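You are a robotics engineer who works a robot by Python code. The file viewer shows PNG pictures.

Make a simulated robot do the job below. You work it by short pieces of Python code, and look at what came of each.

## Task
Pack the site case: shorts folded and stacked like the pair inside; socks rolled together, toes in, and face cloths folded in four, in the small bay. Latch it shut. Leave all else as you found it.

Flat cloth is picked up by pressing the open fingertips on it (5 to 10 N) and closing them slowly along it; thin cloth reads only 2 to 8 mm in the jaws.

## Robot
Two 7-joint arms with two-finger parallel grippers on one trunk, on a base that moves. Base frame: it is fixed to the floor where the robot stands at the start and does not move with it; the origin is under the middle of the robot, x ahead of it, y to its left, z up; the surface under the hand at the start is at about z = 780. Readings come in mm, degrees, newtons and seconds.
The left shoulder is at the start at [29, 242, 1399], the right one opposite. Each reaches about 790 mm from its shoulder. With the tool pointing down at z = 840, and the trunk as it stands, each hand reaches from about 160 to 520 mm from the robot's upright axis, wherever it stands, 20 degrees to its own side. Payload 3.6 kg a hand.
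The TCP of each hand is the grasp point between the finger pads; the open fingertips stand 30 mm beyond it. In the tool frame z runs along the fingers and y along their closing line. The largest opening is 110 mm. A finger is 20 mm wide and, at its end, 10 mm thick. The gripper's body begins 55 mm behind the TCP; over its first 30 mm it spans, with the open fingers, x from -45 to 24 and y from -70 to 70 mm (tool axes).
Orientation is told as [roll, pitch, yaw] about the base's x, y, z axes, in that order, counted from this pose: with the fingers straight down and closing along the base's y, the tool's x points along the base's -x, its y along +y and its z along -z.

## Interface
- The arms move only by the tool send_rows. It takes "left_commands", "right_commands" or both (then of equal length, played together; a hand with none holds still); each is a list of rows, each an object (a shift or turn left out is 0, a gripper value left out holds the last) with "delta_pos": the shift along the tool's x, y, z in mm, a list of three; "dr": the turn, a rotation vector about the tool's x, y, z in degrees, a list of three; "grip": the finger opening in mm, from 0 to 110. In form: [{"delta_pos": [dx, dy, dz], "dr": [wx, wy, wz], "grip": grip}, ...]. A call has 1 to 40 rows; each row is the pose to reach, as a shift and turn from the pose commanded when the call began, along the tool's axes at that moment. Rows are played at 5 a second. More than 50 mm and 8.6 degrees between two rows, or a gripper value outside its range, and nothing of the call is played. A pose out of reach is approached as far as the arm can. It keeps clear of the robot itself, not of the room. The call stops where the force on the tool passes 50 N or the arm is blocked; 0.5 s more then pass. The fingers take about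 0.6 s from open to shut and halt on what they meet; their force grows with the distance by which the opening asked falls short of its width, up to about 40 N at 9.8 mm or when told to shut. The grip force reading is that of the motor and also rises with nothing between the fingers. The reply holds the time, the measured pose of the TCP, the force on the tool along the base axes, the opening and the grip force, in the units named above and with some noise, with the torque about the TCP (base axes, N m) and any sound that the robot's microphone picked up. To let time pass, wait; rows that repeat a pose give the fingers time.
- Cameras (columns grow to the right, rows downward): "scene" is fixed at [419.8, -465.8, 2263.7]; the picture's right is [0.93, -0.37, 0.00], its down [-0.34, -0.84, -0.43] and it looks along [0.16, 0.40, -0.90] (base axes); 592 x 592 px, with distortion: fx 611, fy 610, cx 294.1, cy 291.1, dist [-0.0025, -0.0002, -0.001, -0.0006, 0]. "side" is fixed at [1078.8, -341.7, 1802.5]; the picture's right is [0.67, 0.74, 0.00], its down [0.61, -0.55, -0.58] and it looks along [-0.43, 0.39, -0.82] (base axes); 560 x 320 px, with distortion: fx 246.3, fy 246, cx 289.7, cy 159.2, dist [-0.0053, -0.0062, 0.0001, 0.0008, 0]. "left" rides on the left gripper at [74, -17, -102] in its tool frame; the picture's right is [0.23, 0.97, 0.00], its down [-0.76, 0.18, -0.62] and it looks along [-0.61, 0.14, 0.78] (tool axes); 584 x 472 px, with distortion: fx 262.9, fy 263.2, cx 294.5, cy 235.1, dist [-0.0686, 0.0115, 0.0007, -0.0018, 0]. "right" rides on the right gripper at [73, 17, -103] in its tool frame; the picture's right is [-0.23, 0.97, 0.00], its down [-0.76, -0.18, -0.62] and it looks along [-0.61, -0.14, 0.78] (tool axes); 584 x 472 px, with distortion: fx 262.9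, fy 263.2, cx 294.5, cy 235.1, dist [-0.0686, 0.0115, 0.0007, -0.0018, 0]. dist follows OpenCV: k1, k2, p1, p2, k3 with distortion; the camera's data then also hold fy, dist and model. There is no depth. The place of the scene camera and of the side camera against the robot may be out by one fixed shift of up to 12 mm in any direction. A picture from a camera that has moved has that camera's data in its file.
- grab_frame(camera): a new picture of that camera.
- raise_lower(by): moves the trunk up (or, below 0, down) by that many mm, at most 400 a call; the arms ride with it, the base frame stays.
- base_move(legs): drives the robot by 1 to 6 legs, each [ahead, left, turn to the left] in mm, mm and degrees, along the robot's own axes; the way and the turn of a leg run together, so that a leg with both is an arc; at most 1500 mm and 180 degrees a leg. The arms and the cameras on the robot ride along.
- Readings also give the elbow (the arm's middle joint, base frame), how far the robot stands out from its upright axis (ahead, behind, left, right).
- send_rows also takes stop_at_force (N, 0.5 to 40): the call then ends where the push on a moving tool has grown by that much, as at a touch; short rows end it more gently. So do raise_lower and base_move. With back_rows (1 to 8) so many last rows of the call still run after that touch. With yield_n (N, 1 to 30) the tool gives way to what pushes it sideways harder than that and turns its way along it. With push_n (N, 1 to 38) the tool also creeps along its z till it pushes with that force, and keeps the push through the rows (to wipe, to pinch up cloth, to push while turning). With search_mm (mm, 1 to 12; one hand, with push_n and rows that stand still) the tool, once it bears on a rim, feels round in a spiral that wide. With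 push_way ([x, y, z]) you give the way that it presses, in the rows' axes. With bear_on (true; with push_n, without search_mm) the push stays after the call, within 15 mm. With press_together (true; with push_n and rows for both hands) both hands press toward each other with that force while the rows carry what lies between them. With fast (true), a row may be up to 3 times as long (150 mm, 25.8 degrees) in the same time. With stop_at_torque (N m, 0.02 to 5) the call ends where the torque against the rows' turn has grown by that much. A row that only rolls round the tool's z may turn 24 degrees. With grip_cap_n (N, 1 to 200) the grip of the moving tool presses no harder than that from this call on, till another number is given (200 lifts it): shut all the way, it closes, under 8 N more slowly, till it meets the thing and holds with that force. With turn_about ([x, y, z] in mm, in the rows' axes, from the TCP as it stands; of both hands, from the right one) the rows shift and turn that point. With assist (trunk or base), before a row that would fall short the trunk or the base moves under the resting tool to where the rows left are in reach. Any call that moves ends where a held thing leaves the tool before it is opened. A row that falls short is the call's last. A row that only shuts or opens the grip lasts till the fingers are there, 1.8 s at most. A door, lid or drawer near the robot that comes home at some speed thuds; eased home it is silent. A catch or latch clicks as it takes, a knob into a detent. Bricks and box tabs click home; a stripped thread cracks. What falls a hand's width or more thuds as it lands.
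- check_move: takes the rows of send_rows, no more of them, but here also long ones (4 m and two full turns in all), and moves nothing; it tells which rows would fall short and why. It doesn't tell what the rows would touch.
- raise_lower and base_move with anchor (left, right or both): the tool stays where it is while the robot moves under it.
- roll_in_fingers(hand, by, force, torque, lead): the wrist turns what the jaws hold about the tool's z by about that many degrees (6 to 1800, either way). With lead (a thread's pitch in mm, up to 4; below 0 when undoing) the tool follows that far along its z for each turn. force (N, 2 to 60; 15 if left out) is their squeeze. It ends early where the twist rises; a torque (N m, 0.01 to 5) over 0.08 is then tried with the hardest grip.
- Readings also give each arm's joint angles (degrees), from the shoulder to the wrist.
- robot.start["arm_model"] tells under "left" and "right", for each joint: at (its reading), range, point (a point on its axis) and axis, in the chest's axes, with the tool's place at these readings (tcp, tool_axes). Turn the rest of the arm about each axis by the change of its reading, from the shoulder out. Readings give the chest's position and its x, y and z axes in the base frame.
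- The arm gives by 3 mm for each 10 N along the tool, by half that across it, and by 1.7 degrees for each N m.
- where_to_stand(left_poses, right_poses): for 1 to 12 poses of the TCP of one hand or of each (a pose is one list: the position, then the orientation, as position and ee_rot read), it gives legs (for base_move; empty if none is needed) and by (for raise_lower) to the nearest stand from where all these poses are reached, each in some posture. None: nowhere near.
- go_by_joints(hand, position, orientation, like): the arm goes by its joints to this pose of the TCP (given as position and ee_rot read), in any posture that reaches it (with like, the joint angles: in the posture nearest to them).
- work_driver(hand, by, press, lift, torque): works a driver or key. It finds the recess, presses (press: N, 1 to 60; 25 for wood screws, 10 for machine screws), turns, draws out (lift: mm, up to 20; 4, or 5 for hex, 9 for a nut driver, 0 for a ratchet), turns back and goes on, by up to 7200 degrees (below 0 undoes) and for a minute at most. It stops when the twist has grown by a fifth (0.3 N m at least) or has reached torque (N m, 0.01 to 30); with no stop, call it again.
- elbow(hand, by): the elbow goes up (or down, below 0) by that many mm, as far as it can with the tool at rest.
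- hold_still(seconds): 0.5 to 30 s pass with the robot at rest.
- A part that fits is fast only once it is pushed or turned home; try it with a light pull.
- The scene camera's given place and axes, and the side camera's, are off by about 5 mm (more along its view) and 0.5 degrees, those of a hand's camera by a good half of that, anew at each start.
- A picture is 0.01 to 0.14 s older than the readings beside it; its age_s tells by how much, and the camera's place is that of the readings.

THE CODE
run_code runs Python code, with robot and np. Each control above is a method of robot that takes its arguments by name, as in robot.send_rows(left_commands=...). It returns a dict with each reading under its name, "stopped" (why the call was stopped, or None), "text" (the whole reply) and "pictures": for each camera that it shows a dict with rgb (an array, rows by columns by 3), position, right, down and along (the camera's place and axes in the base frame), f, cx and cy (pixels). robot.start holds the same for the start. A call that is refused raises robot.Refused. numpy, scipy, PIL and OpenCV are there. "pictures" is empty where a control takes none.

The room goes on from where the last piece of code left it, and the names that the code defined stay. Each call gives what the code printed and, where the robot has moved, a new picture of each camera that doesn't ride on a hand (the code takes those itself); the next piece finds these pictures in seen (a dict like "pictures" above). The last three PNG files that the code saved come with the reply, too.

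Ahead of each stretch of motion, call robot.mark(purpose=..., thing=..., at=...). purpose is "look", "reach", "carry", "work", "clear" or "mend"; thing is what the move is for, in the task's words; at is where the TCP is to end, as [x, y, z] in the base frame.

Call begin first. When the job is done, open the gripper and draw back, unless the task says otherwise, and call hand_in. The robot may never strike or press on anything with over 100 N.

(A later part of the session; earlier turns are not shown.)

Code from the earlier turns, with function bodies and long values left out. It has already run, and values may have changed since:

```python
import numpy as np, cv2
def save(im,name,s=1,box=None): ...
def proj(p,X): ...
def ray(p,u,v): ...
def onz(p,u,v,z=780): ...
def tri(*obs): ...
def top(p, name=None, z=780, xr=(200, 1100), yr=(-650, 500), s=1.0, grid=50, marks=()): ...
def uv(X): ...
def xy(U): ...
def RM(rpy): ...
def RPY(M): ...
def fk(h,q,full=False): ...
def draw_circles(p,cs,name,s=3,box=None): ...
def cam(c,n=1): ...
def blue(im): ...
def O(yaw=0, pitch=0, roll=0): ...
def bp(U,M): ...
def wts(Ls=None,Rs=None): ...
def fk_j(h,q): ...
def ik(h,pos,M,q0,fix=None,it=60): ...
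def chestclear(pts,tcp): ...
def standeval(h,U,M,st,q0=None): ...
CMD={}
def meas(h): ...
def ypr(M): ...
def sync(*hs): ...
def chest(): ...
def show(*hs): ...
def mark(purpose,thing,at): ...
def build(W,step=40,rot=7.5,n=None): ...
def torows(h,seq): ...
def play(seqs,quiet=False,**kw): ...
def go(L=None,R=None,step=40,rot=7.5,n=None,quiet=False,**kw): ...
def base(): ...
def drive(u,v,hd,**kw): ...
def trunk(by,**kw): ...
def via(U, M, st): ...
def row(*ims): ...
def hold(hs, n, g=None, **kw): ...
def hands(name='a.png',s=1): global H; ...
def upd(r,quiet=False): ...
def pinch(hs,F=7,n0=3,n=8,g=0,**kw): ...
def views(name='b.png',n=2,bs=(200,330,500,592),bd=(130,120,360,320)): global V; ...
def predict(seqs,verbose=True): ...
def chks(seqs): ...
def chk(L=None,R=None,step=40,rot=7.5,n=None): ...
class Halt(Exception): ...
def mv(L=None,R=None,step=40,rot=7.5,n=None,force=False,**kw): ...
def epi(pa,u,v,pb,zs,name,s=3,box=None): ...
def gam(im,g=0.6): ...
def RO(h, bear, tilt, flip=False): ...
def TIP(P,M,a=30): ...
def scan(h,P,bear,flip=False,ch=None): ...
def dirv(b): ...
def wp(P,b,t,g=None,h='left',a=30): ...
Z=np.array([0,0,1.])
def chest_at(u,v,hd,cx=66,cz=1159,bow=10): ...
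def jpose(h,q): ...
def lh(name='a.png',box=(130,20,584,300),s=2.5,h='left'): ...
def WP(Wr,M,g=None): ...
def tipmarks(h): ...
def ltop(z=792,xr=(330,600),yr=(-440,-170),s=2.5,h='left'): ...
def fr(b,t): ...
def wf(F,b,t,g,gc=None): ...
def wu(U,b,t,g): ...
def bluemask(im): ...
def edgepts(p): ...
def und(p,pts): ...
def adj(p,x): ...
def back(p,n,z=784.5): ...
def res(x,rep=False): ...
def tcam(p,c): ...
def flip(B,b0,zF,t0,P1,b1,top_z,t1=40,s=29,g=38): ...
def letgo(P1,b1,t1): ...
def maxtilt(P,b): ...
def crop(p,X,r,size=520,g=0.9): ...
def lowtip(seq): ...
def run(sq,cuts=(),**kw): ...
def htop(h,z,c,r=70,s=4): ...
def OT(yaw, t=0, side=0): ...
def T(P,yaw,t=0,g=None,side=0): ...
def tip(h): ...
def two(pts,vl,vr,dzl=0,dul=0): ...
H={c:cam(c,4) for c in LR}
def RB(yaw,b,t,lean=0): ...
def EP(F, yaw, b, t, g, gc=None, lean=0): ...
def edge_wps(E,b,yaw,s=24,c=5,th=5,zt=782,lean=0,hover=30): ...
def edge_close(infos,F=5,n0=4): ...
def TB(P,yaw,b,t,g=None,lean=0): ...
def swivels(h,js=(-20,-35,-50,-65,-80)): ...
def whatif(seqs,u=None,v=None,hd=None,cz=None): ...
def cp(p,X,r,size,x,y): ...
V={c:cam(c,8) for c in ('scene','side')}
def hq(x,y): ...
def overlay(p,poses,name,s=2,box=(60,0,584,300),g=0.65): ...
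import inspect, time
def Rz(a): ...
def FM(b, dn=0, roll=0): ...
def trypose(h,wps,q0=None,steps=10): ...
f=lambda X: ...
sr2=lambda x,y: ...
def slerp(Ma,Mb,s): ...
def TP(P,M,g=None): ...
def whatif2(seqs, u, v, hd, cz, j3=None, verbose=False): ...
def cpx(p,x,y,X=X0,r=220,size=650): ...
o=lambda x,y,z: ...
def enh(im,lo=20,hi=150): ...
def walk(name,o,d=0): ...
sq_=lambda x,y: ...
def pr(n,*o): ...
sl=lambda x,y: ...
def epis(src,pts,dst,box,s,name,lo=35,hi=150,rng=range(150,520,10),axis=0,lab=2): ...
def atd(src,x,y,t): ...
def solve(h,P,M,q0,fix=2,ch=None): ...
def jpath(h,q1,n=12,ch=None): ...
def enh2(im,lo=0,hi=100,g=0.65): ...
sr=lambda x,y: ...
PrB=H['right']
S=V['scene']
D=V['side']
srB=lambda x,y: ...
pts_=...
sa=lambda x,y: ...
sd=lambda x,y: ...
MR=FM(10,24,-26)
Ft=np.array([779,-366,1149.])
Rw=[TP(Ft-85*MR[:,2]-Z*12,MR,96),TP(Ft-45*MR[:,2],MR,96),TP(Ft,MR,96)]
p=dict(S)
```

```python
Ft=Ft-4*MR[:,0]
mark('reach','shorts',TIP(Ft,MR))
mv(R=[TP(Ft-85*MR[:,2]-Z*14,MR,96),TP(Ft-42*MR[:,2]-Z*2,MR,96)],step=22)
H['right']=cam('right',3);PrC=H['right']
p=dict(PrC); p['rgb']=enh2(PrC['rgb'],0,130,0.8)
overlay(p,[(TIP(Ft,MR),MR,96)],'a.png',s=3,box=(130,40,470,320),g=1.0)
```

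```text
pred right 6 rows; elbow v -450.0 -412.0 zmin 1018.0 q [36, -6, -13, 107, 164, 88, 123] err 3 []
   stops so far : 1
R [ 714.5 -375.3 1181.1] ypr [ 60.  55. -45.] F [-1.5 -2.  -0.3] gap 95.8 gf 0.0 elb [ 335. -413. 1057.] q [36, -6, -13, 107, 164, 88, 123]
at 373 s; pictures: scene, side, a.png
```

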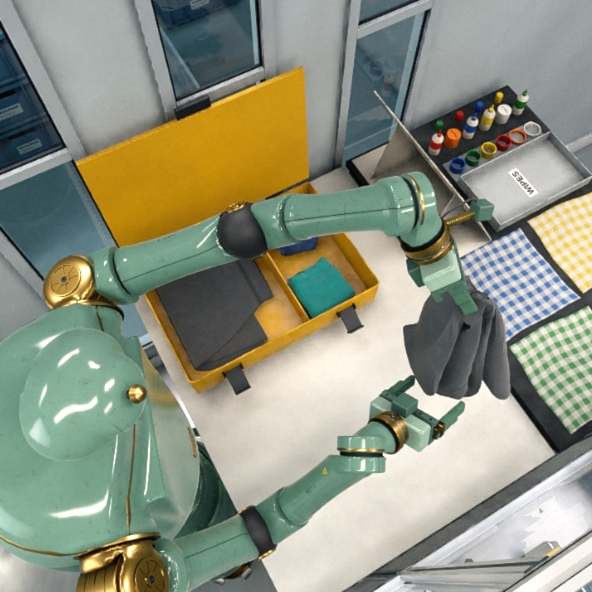

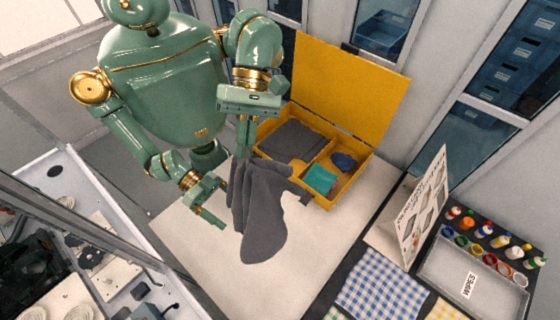

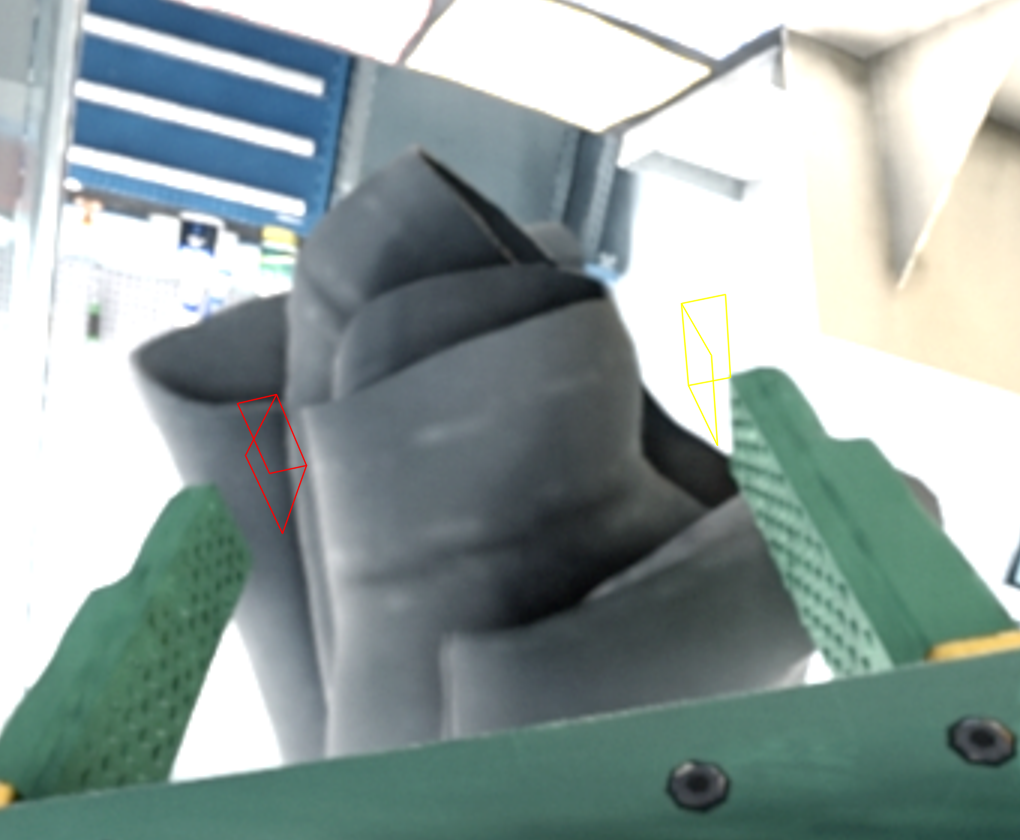

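```python
srC=lambda x,y:(PrC,130+x/3-0.5,40+y/3-0.5)
for nm,a,b in [('W1',(605,293),(475,250)),('kink',(642,455),(612,435)),('ridge',(300,410),(205,538)),('W2',(420,150),(222,185))]:
    X=pr(nm,srC(*a),srB(*b)); print('   tool',(MR.T@(X-Ft)).round())
```

```text
W1 [ 773. -342. 1124.] [[-0.4, -1.5], [0.7, 0.8]]
   tool [14. 32.  8.]
kink [ 766. -326. 1158.] [[-0.1, -1.4], [0.4, 0.8]]
   tool [-20.  34.  -9.]
ridge [ 811. -403. 1167.] [[-0.2, -0.6], [0.3, 0.3]]
   tool [ -1. -50.  16.]
W2 [ 799. -384. 1101.] [[1.3, 2.4], [-1.4, -1.0]]
   tool [46. -3. 35.]
at 373 s; pictures: none, as the robot has not moved
```

```python
Ft2=Ft+MR@np.array([-2,-3,24.])
mv(R=[TP(Ft2,MR,100)],step=18)
H['right']=cam('right',1); save(enh2(H['right']['rgb'],0,130,0.8),'a.png',2,(100,20,520,330))
mv(R=[TP(Ft2,MR,60),TP(Ft2,MR,25),TP(Ft2,MR,0)],n=[1,1,1],grip_cap_n=200)
H['right']=cam('right',1); save(enh2(H['right']['rgb'],0,130,0.8),'b.png',2,(100,20,520,330)); show()
```

```text
pred right 4 rows; elbow v -400.0 -364.0 zmin 1062.0 q [41, -17, -4, 89, 164, 75, 116] err 1 []
   stops so far : 1
R [ 775.6 -366.5 1159.3] ypr [ 60.  55. -45.] F [-1.7 -2.  -0.3] gap 98.8 gf 0.1 elb [ 360. -364. 1084.] q [41, -17, -4, 90, 164, 76, 116]
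  pred right 3 rows; elbow v -363.0 -363.0 zmin 1084.0 q [41, -17, -3, 89, 164, 75, 116] err 0 []
   stops so far : 1
R [ 776.  -365.9 1159.2] ypr [ 60.  55. -45.] F [-1.4 -2.   0. ] gap 8.7 gf 22.1 elb [ 360. -363. 1084.] q [41, -18, -4, 89, 164, 76, 116]
L [ 760.1 -301.8 1443. ] ypr [164. -32.  29.] F [-0.3  0.5 -4. ] gap 4.6 gf 24.9 elb [ 540.  -25. 1408.] q [109, 1, -47, 42, 107, -108, -116]
R [ 776.  -365.9 1159.2] ypr [ 60.  55. -45.] F [-1.4 -2.   0. ] gap 8.7 gf 22.1 elb [ 360. -363. 1084.] q [41, -18, -4, 89, 164, 76, 116]
at 379 s; pictures: scene, side, a.png, b.png
```

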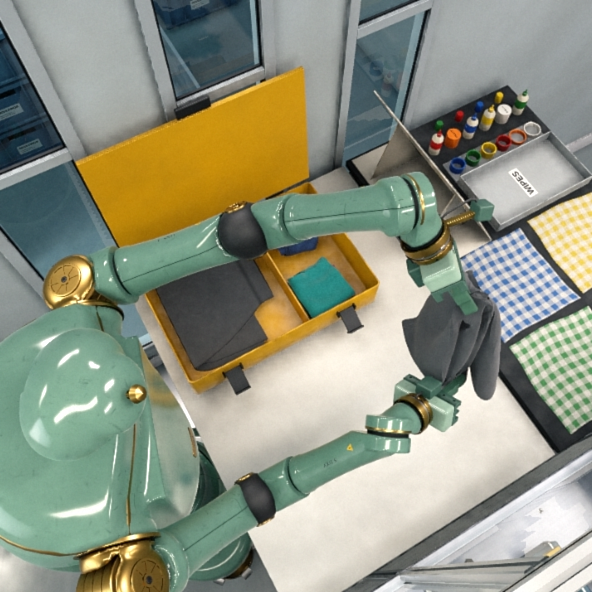

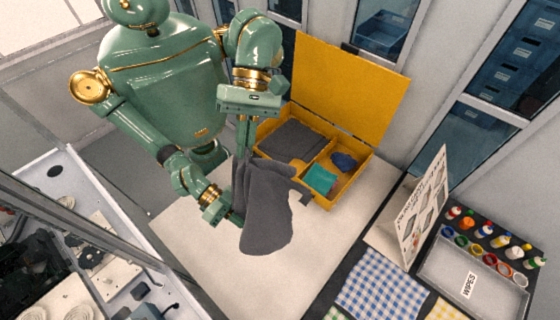

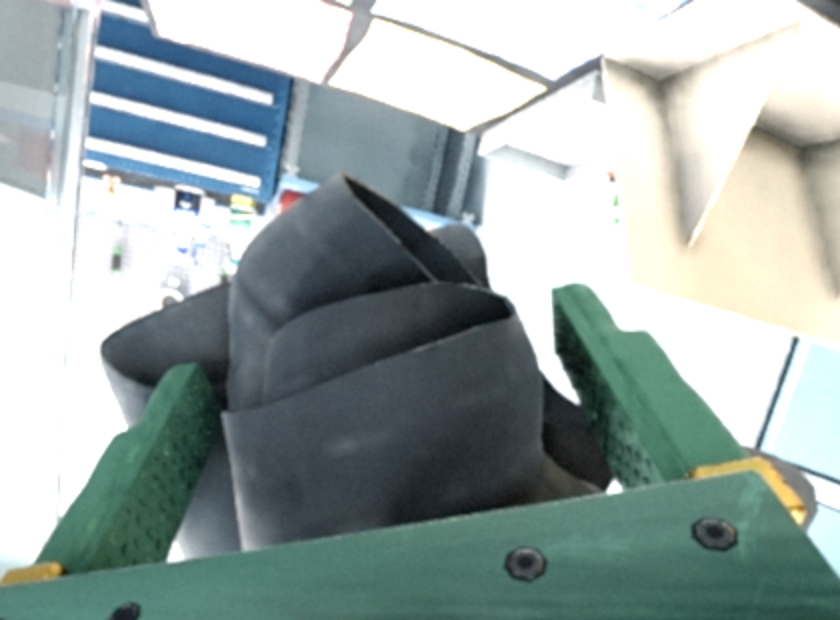

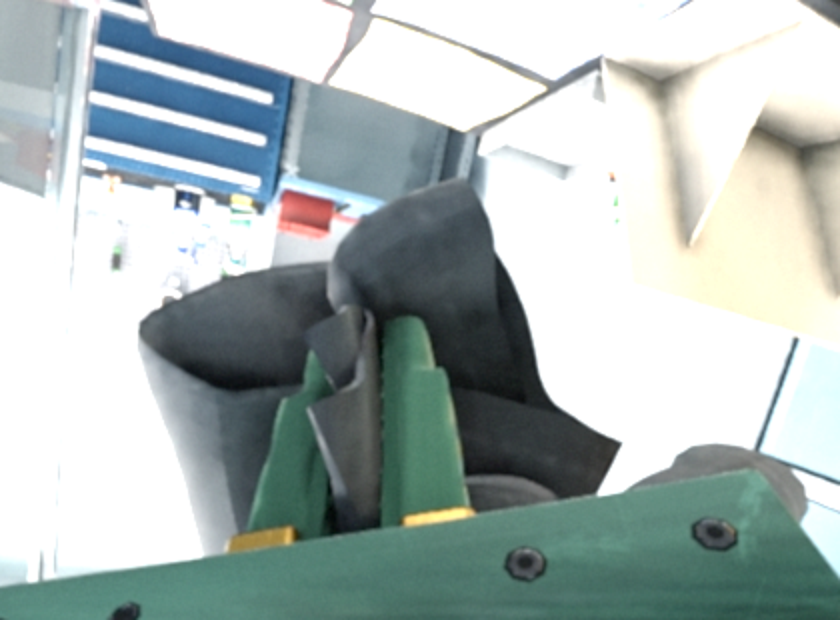

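```python
def FU(b,dn,roll=0): return FM(b,dn,180+roll)
Rw=[TP((790,-375,1230),FM(8,24,-75)),TP((775,-370,1330),FM(6,26,-135)),TP((750,-350,1410),FM(8,30,-195)),TP((735,-340,1450),FM(10,34,-245))]
Lw=[TB((765,-240,1390),-208,115,44),TB((750,-170,1310),-215,112,46),TB((730,-170,1230),-222,110,48),TB((720,-200,1180),-228,110,48)]
sq=build({'left':Lw,'right':Rw},step=35,rot=8.3); print(len(sq['left'])); chks(sq)
print([round(np.linalg.norm(a[0]+30*a[1][:,2]-b[0]-30*b[1][:,2])) for a,b in zip(sq['left'],sq['right'])])
```

```text
29
  pred left 29 rows; elbow v -8.0 167.0 zmin 1165.0 q [58, 32, -34, 103, 98, -95, -137] err 0 []
  pred right 29 rows; elbow v -470.0 -378.0 zmin 1086.0 q [92, -2, -24, 81, 164, 130, -95] err 0 []
  check: right hand would fall short: row 24, 25, 26, 27, 28, 29 (row 24: joint 2, 7 at its end (1 is at the shoulder); short by 2.0 mm and 107.0 degrees; another posture of the arm reaches the last pose; with assist the robot looks for a place from which the rows are in reach)
[266, 252, 240, 229, 220, 211, 203, 198, 195, 194, 196, 198, 201, 203, 204, 207, 212, 219, 227, 236, 246, 255, 264, 273, 280, 287, 293, 299, 305]
at 380 s; pictures: scene, side
```

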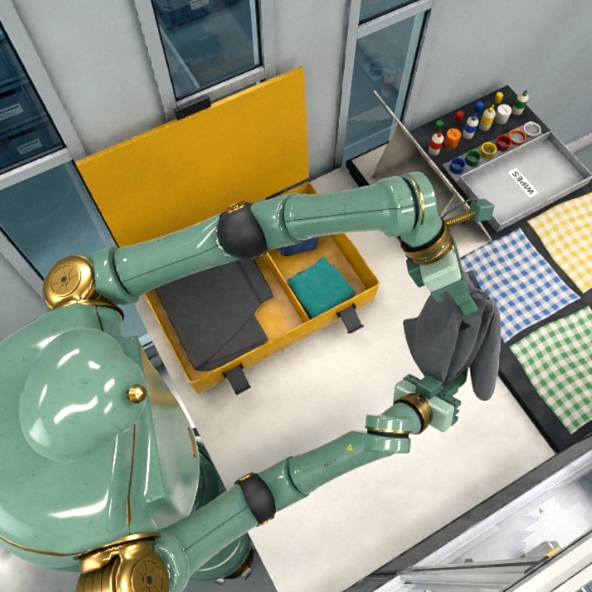

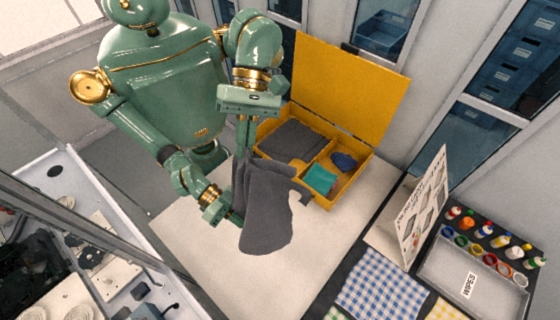

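```python
mark('work','shorts',Rw[-1][0])
mv(Lw[:2],Rw[:2],step=35,rot=8.3)
mv(Lw[2:3],Rw[2:3],step=35,rot=8.3)
mv([TB((728,-175,1215),-224,110,48,40),TB((700,-100,1225),-228,110,48,60)],[TP((742,-345,1430),FM(9,32,-215)),Rw[3]],step=35,rot=8.3)
time.sleep(2.5)
V['scene']=cam('scene',2);V['side']=cam('side',2);hands('a.png')
X0=(735,-320,1200)
save(row(enh(crop(V['scene'],X0,330,700),30,160),enh(crop(V['side'],X0,330,700),30,160)),'b.png')
```

```text
pred left 14 rows; elbow v -8.0 145.0 zmin 1267.0 q [81, 33, -38, 89, 115, -108, -119] err 0 []
  pred right 14 rows; elbow v -470.0 -378.0 zmin 1086.0 q [68, 1, -23, 94, 164, 106, 26] err 0 []
   stops so far : 1
L [ 741.6 -149.9 1332. ] ypr [155. -37.  29.] F [-0.3  0.6 -2.4] gap 4.2 gf 24.3 elb [ 558.  144. 1268.] q [81, 32, -38, 89, 116, -108, -118]
R [ 747.1 -372.  1344.3] ypr [119. -40. -56.] F [-1.3 -2.  -1.6] gap 6.5 gf 12.9 elb [ 427. -471. 1193.] q [68, 1, -23, 94, 164, 106, 26]
  pred left 8 rows; elbow v 147.0 165.0 zmin 1199.0 q [65, 35, -33, 101, 107, -100, -129] err 0 []
  pred right 8 rows; elbow v -470.0 -470.0 zmin 1201.0 q [83, 0, -24, 88, 164, 122, -39] err 0 []
   stops so far : 1
L [ 720.5 -150.7 1255.5] ypr [149. -42.  29.] F [-1.6 -6.3  6.9] gap 4.9 gf 27.3 elb [ 536.  164. 1199.] q [65, 35, -33, 101, 108, -99, -129]
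R [ 724.5 -349.6 1422.8] ypr [-143.  -57.   24.] F [  0.    5.7 -10.1] gap 6.8 gf 14.4 elb [ 447. -466. 1269.] q [83, -1, -24, 88, 164, 122, -39]
  pred left 7 rows; elbow v 163.0 230.0 zmin 1187.0 q [57, 47, -26, 110, 115, -99, -137] err 0 []
  pred right 7 rows; elbow v -469.0 -463.0 zmin 1279.0 q [92, -2, -24, 81, 164, 130, -95] err 0 []
   stops so far : 1
L [ 690.8  -78.3 1246.7] ypr [142. -44.  23.] F [-0.3  0.8 -0.9] gap 59.7 gf 0.0 elb [ 499.  229. 1192.] q [57, 47, -25, 111, 115, -100, -136]
R [ 709.  -343.4 1468. ] ypr [-94. -20.  53.] F [-1.3 -2.2 -2.8] gap 6.5 gf 12.1 elb [ 449. -465. 1321.] q [92, -1, -24, 81, 165, 130, -94]
at 393 s; pictures: scene, side, a.png, b.png
```

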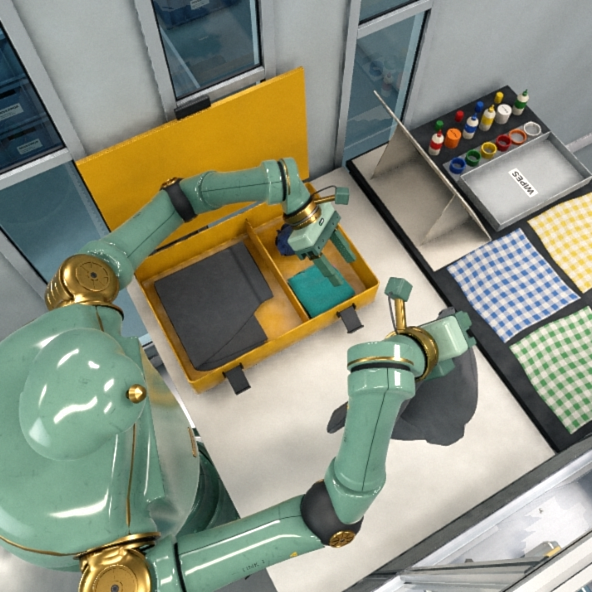

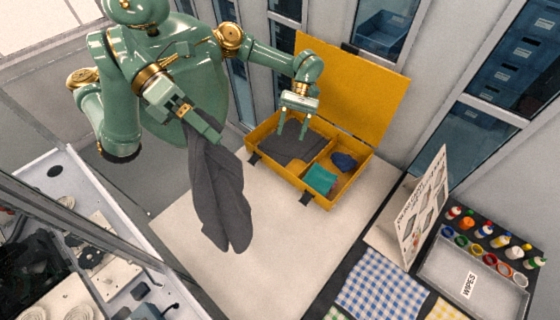

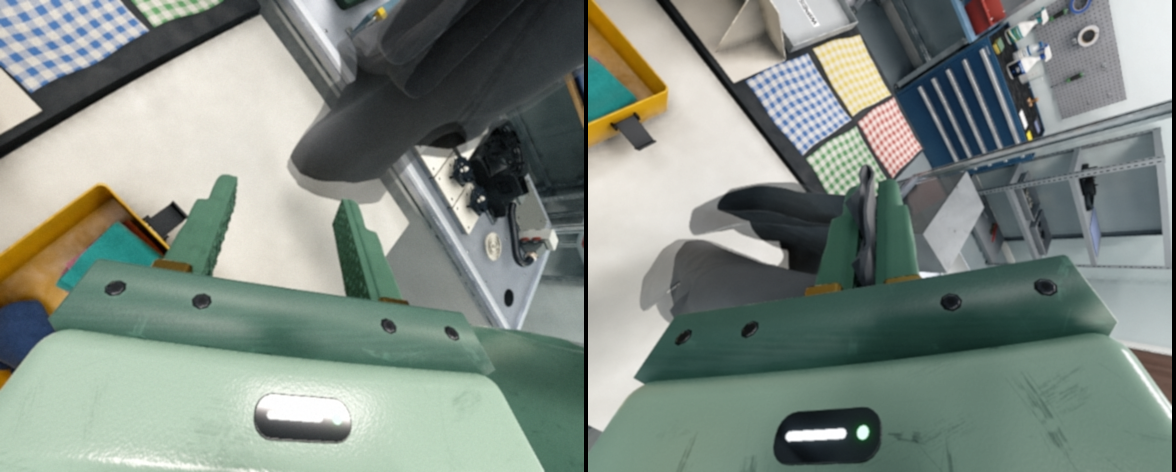

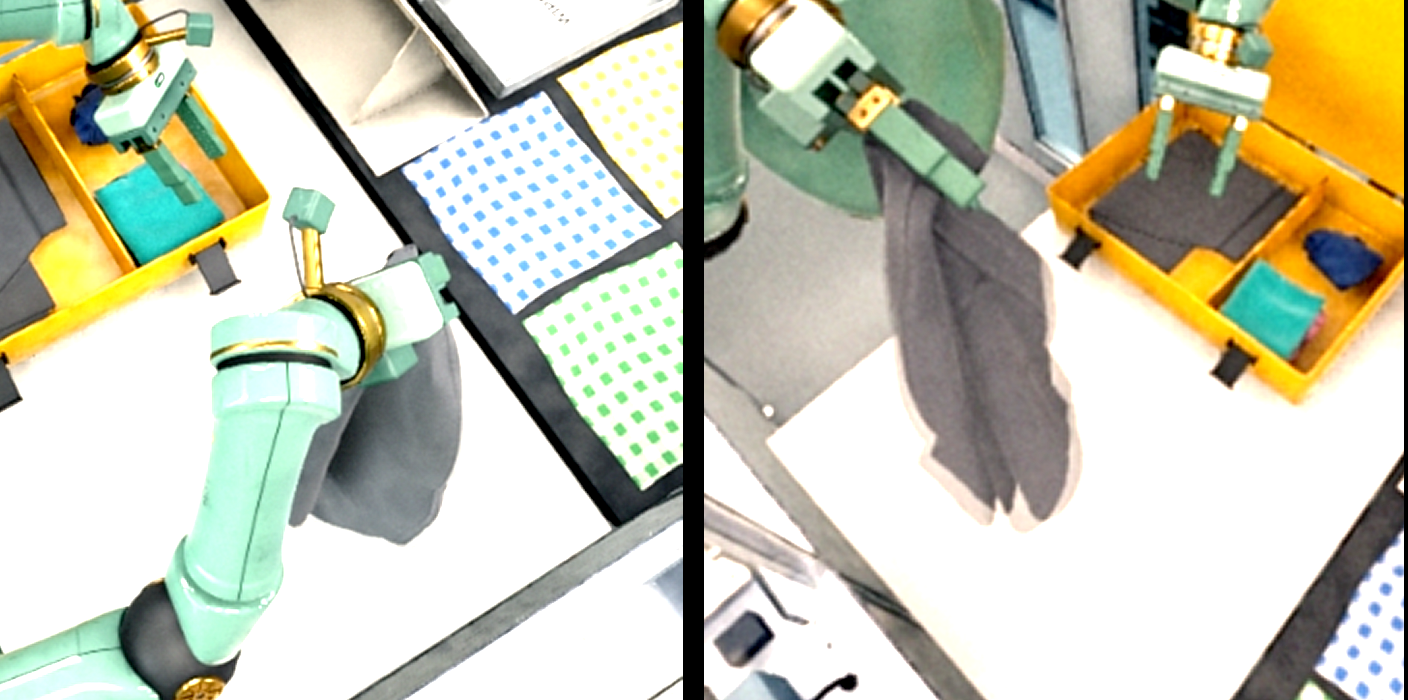

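```python
r=robot.hold_still(seconds=3.0); upd(r,quiet=True)
V['scene']=cam('scene',2);V['side']=cam('side',2);H['left']=cam('left',2);H['right']=cam('right',1)
save(enh(V['side']['rgb'],35,135),'b.png',7,(165,95,290,265))
save(enh2(H['left']['rgb'],0,130,0.8),'a.png',3,(250,0,584,240))
save(enh(V['scene']['rgb'],30,150),'c.png',6,(315,300,500,460))
```

```text
stops so far : 1
at 401 s; pictures: scene, side, b.png, a.png, c.png
```

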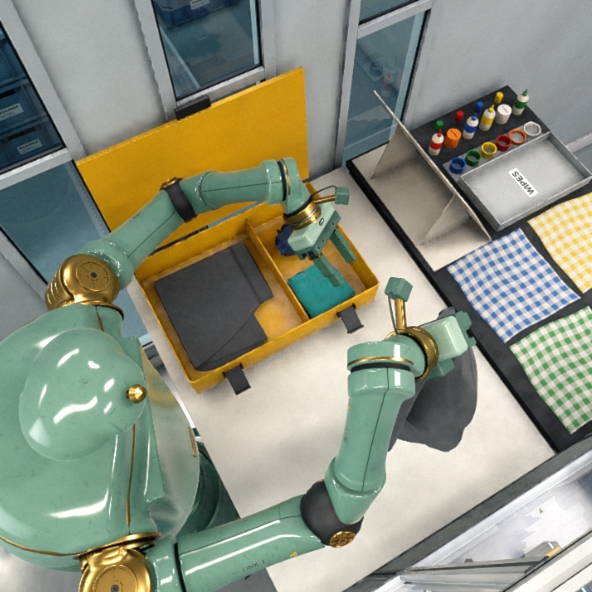

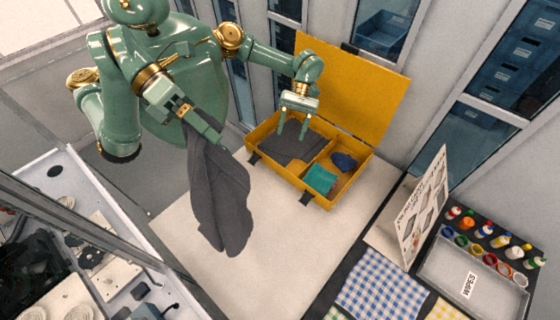

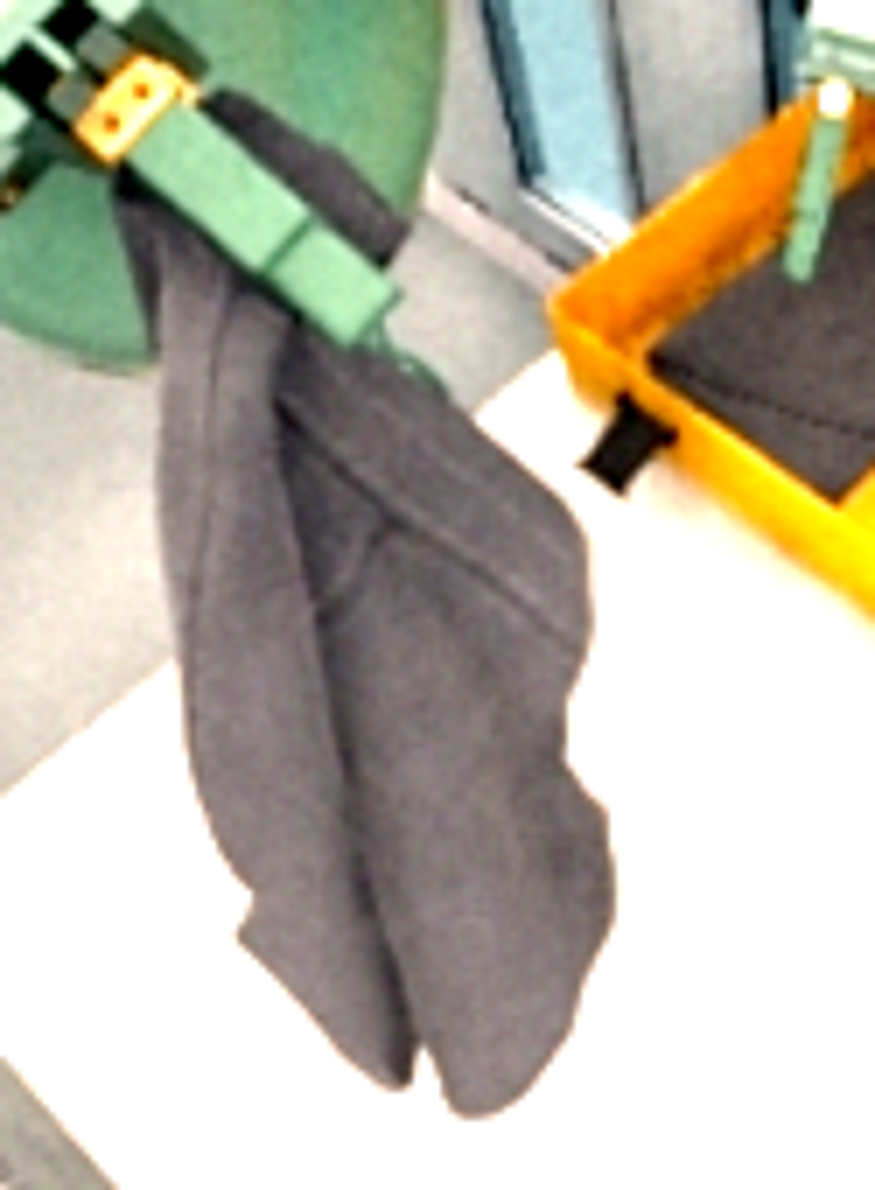

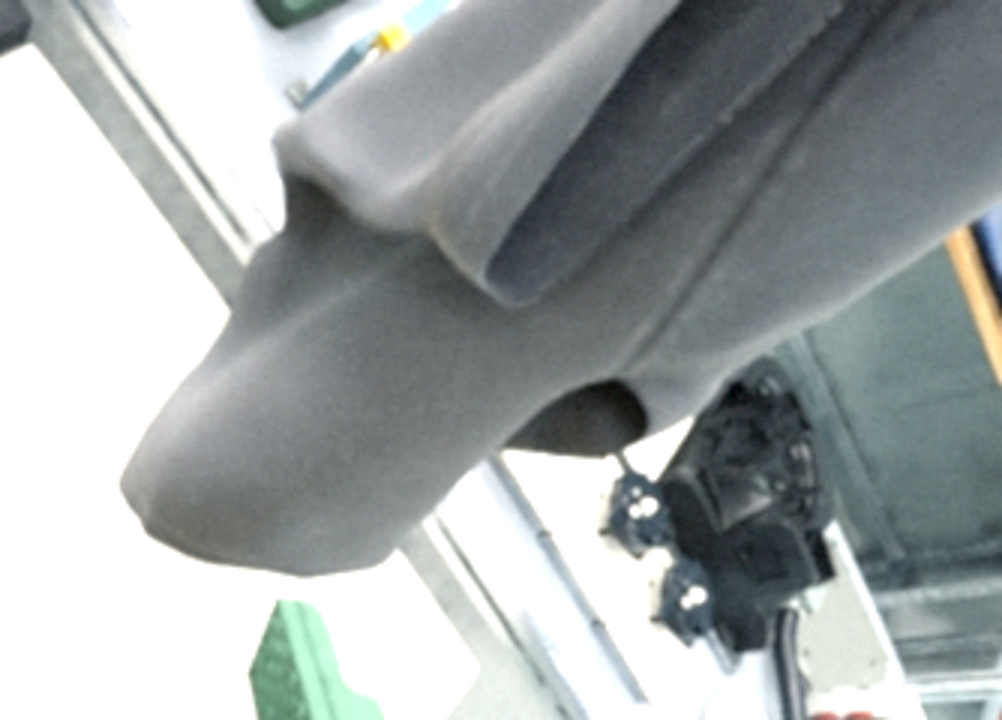

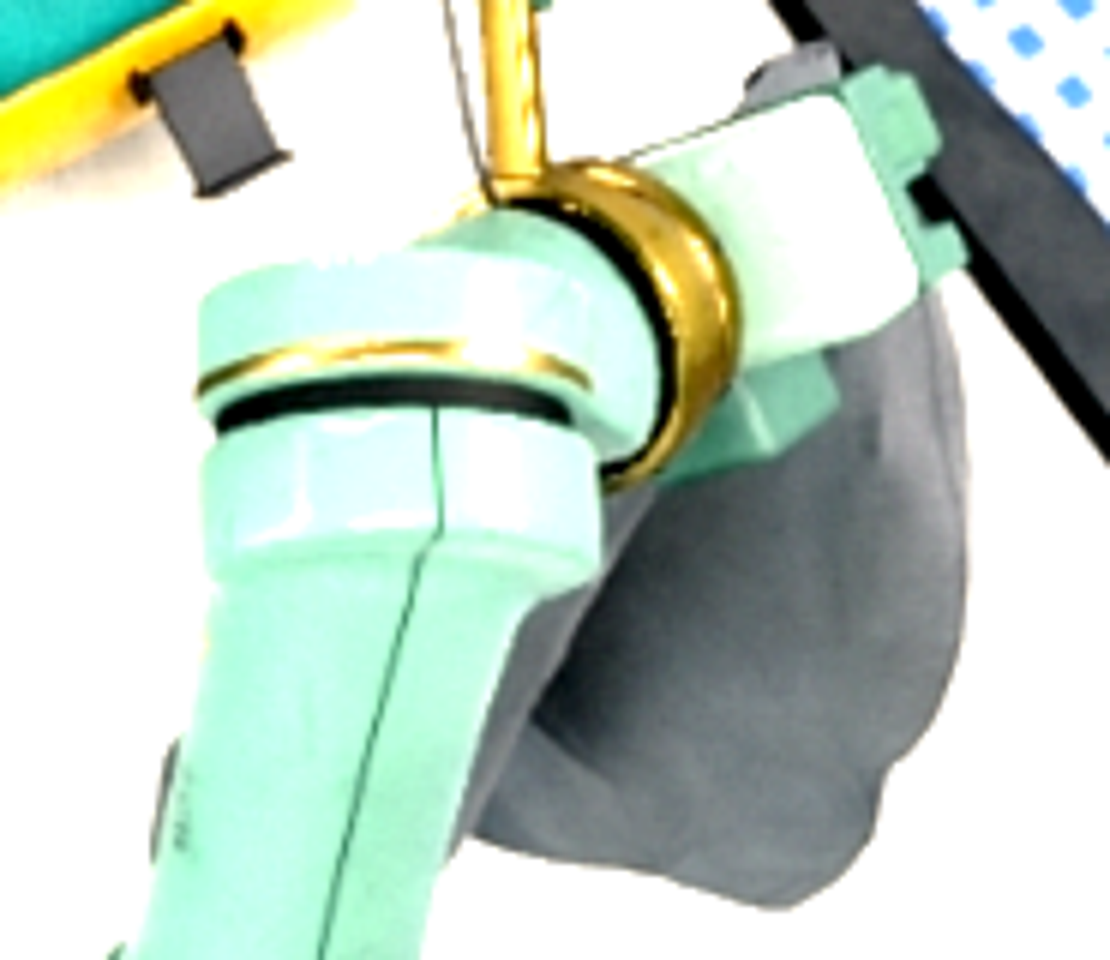

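```python
D=V['side'];Pl=H['left'];S=V['scene']
sl=lambda x,y:(Pl,250+x/3-0.5,y/3-0.5)
sd=lambda x,y:(D,165+x/7-0.5,95+y/7-0.5)
epis(sl,[((505,305),'red'),((425,228),'yellow'),((680,0),'cyan'),((620,375),'lime'),((840,0),'magenta'),((280,135),'orange')],D,(165,95,290,265),7,'b.png',35,135,rng=range(150,620,20),lab=2)
print(tip('right').round(),tip('left').round(),Pl['position'].round())
save(enh2(H['right']['rgb'],0,130,0.8),'a.png',3,(20,120,360,340))
```

```text
[ 734. -339. 1451.] [ 698.  -99. 1227.] [ 718.  -30. 1362.]
at 401 s; pictures: b.png, a.png
```

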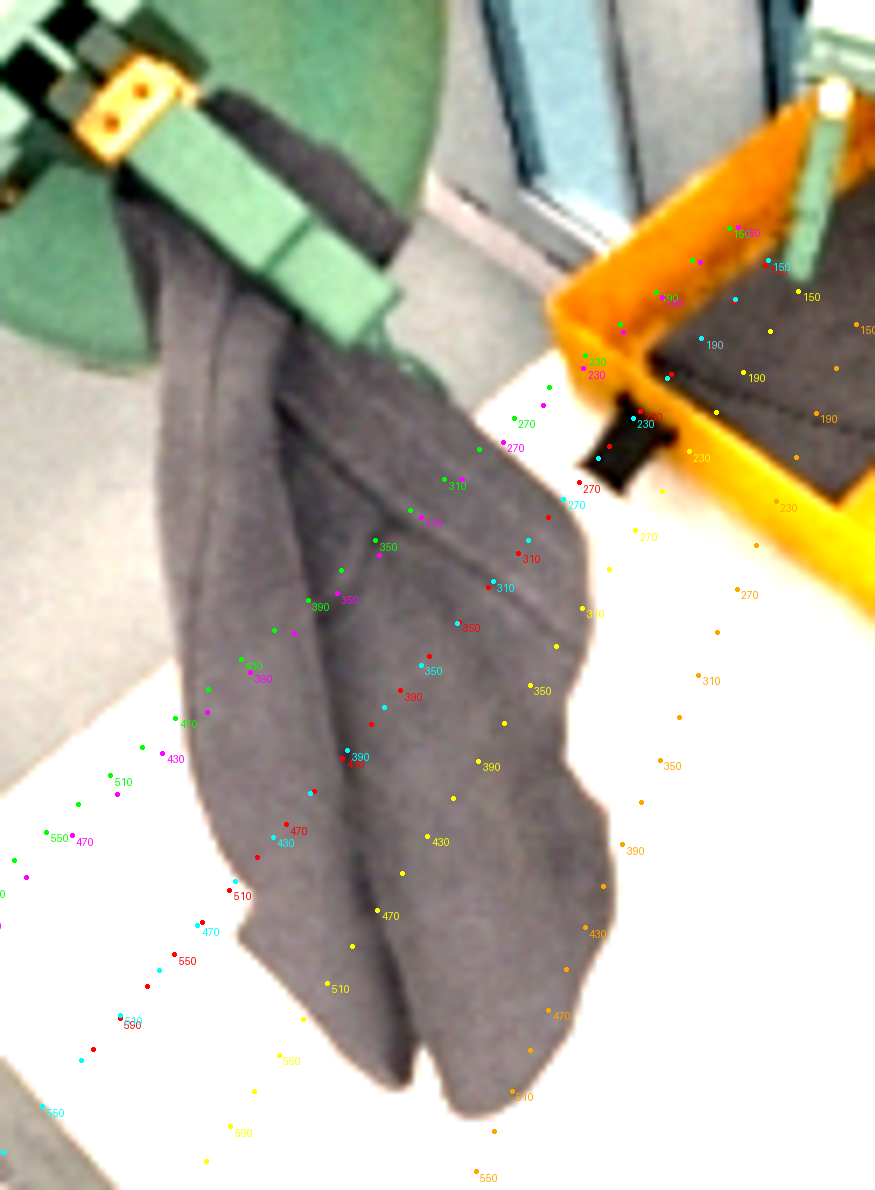

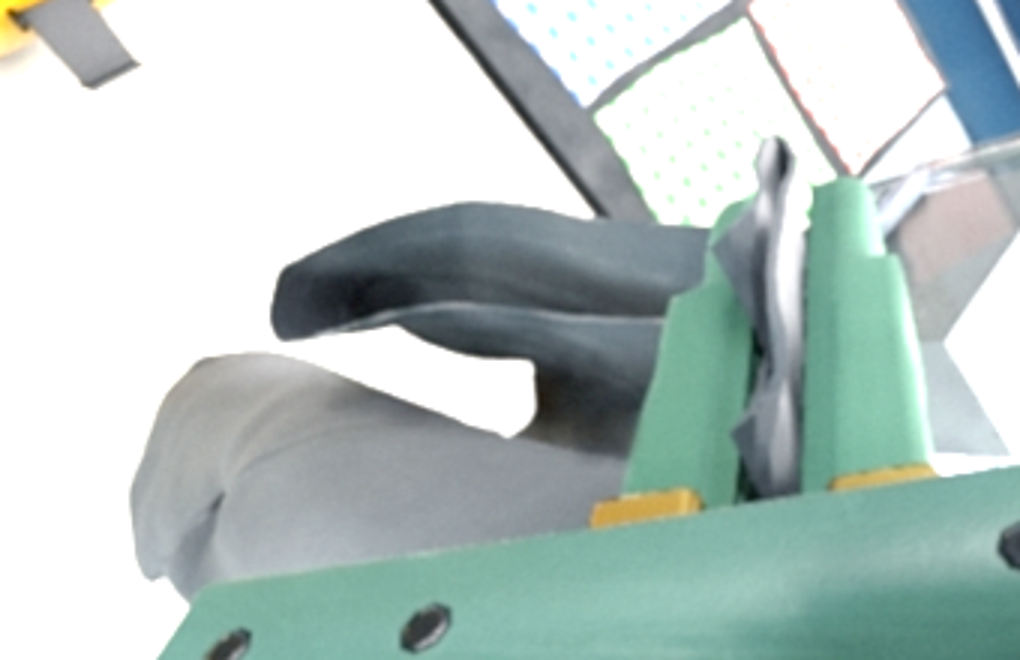

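```python
Pr=H['right']; sr=lambda x,y:(Pr,20+x/3-0.5,120+y/3-0.5)
def curve(srcA,ptsA,srcB,ptsB,n=40):
    B=np.array(ptsB,float); tt=np.linspace(0,len(B)-1,n*len(B)); Bd=np.stack([np.interp(tt,range(len(B)),B[:,k]) for k in (0,1)],1)
    out=[]
    for a in ptsA:
        best=None
        for b in Bd[::4]:
            t=tri(srcA(*a),srcB(*b)); e=np.abs(np.array(t[1])).sum()
            if best is None or e<best[0]: best=(e,t[0],b)
        out.append(best[1]); print(a,best[1].round(),round(best[0],1),best[2].round())
    return np.array(out)
pr('W2',sl(505,303),sr(277,305),sd(572,505))
far=curve(sl,[(490,275),(530,200),(590,115),(640,50),(678,3)],sr,[(280,270),(350,238),(420,208),(480,203),(570,218),(640,226),(705,228)])
near=curve(sl,[(545,295),(610,240),(670,170),(730,120),(790,55),(838,5)],sr,[(285,340),(350,325),(410,308),(470,302),(540,312),(610,320),(665,320)])
```

```text
W2 [ 683. -275. 1213.] [[2.1, -12.8], [-17.4, -5.5], [-2.4, 3.1]]
(490, 275) [ 693. -279. 1207.] 25.9 [280. 270.]
(530, 200) [ 697. -281. 1225.] 6.4 [280. 270.]
(590, 115) [ 704. -284. 1247.] 0.0 [304. 259.]
(640, 50) [ 709. -286. 1263.] 0.2 [328. 248.]
(678, 3) [ 712. -287. 1274.] 0.8 [346. 240.]
(545, 295) [ 675. -299. 1206.] 27.1 [285. 340.]
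(610, 240) [ 676. -300. 1230.] 18.6 [285. 340.]
(670, 170) [ 679. -301. 1251.] 3.7 [285. 340.]
(730, 120) [ 680. -301. 1267.] 1.2 [291. 339.]
(790, 55) [ 685. -305. 1283.] 1.0 [319. 332.]
(838, 5) [ 688. -307. 1293.] 0.4 [341. 327.]
at 401 s; pictures: none, as the robot has not moved
```

```python
def hull(P,M,h):
    s=1 if h=='right' else -1
    pts=[(0,0,30),(0,0,0),(0,0,-30)]+[(x,y,z) for x in(-45,24) for y in(-70,0,70) for z in(-55,-85)]+[(74,17*s,-102),(45,10*s,-125),(0,0,-130),(0,0,-190)]
    return np.array([P+M@np.array(q,float) for q in pts])
def handgap(a,b):
    A=hull(a[0],a[1],'left');B=hull(b[0],b[1],'right'); d=np.linalg.norm(A[:,None]-B[None],axis=2); i,j=np.unravel_index(d.argmin(),d.shape); return round(d.min()),i,j
print(CMD['right'][1].round(2), hull(*CMD['right'],'right')[-4].round())
for b,dn in [(-66,10),(-66,20),(-80,15)]:
    ML=FU(b,dn); Fc=np.array([730,-335,1372.])
    W=[TP(Fc-150*ML[:,2]+np.array([10,20,-70]),slerp(CMD['left'][1],ML,.6),70),TP(Fc-125*ML[:,2],ML,70),TP(Fc,ML,70)]
    print(b,dn,[handgap(w_,CMD['right']) for w_ in W]); chk(W)
```

```text
[[ 0.08  0.57  0.82]
 [ 0.93 -0.33  0.14]
 [ 0.35  0.75 -0.56]] [ 643. -295. 1563.]
-66 10 [(174, np.int64(13), np.int64(9)), (116, np.int64(0), np.int64(9)), (46, np.int64(13), np.int64(9))]
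  pred left 11 rows; elbow v 21.0 216.0 zmin 1184.0 q [67, 8, -27, 96, 73, -76, -159] err 0 []
-66 20 [(153, np.int64(13), np.int64(9)), (104, np.int64(0), np.int64(9)), (32, np.int64(13), np.int64(9))]
  pred left 10 rows; elbow v 24.0 214.0 zmin 1200.0 q [75, 9, -31, 91, 81, -86, -152] err 0 []
-80 15 [(183, np.int64(13), np.int64(9)), (132, np.int64(0), np.int64(9)), (54, np.int64(13), np.int64(9))]
  pred left 11 rows; elbow v 10.0 209.0 zmin 1196.0 q [72, 6, -22, 82, 95, -86, -172] err 9 []
at 404 s; pictures: scene, side
```

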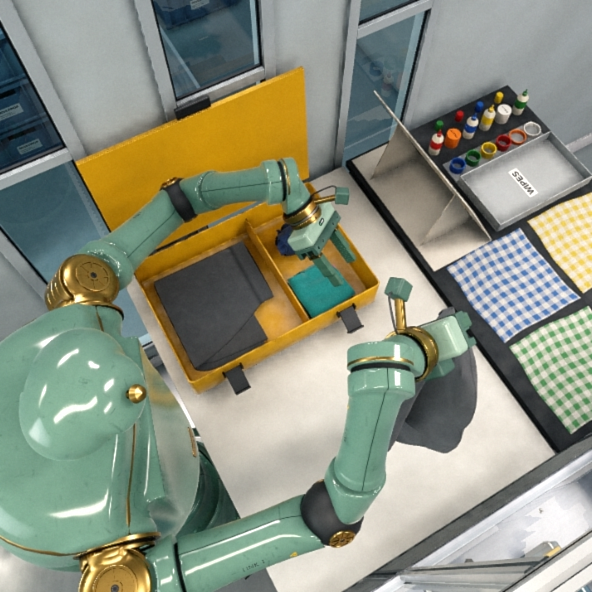

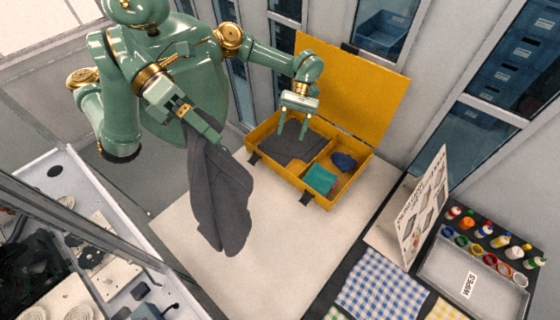

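```python
ML=FU(-68,8); Fc=np.array([728,-335,1368.])
W=[TP(Fc-165*ML[:,2]+np.array([10,20,-70]),slerp(CMD['left'][1],ML,.6),70),TP(Fc-135*ML[:,2],ML,70)]
mark('reach','shorts',TIP(Fc,ML))
mv(W)
H['left']=cam('left',1);H['right']=cam('right',1);V['side']=cam('side',1)
save(enh2(H['left']['rgb'],0,130,0.8),'a.png',3,(120,0,500,330))
save(enh(V['side']['rgb'],35,135),'b.png',7,(165,95,290,265))
```

```text
pred left 7 rows; elbow v 124.0 222.0 zmin 1168.0 q [60, 25, -16, 117, 91, -83, -152] err 0 []
   stops so far : 1
L [ 666.  -183.5 1392.3] ypr [114. -82.   3.] F [-0.6  1.8 -0.5] gap 70.7 gf 0.1 elb [ 535.  124. 1170.] q [60, 26, -16, 117, 92, -83, -152]
at 407 s; pictures: scene, side, a.png, b.png
```

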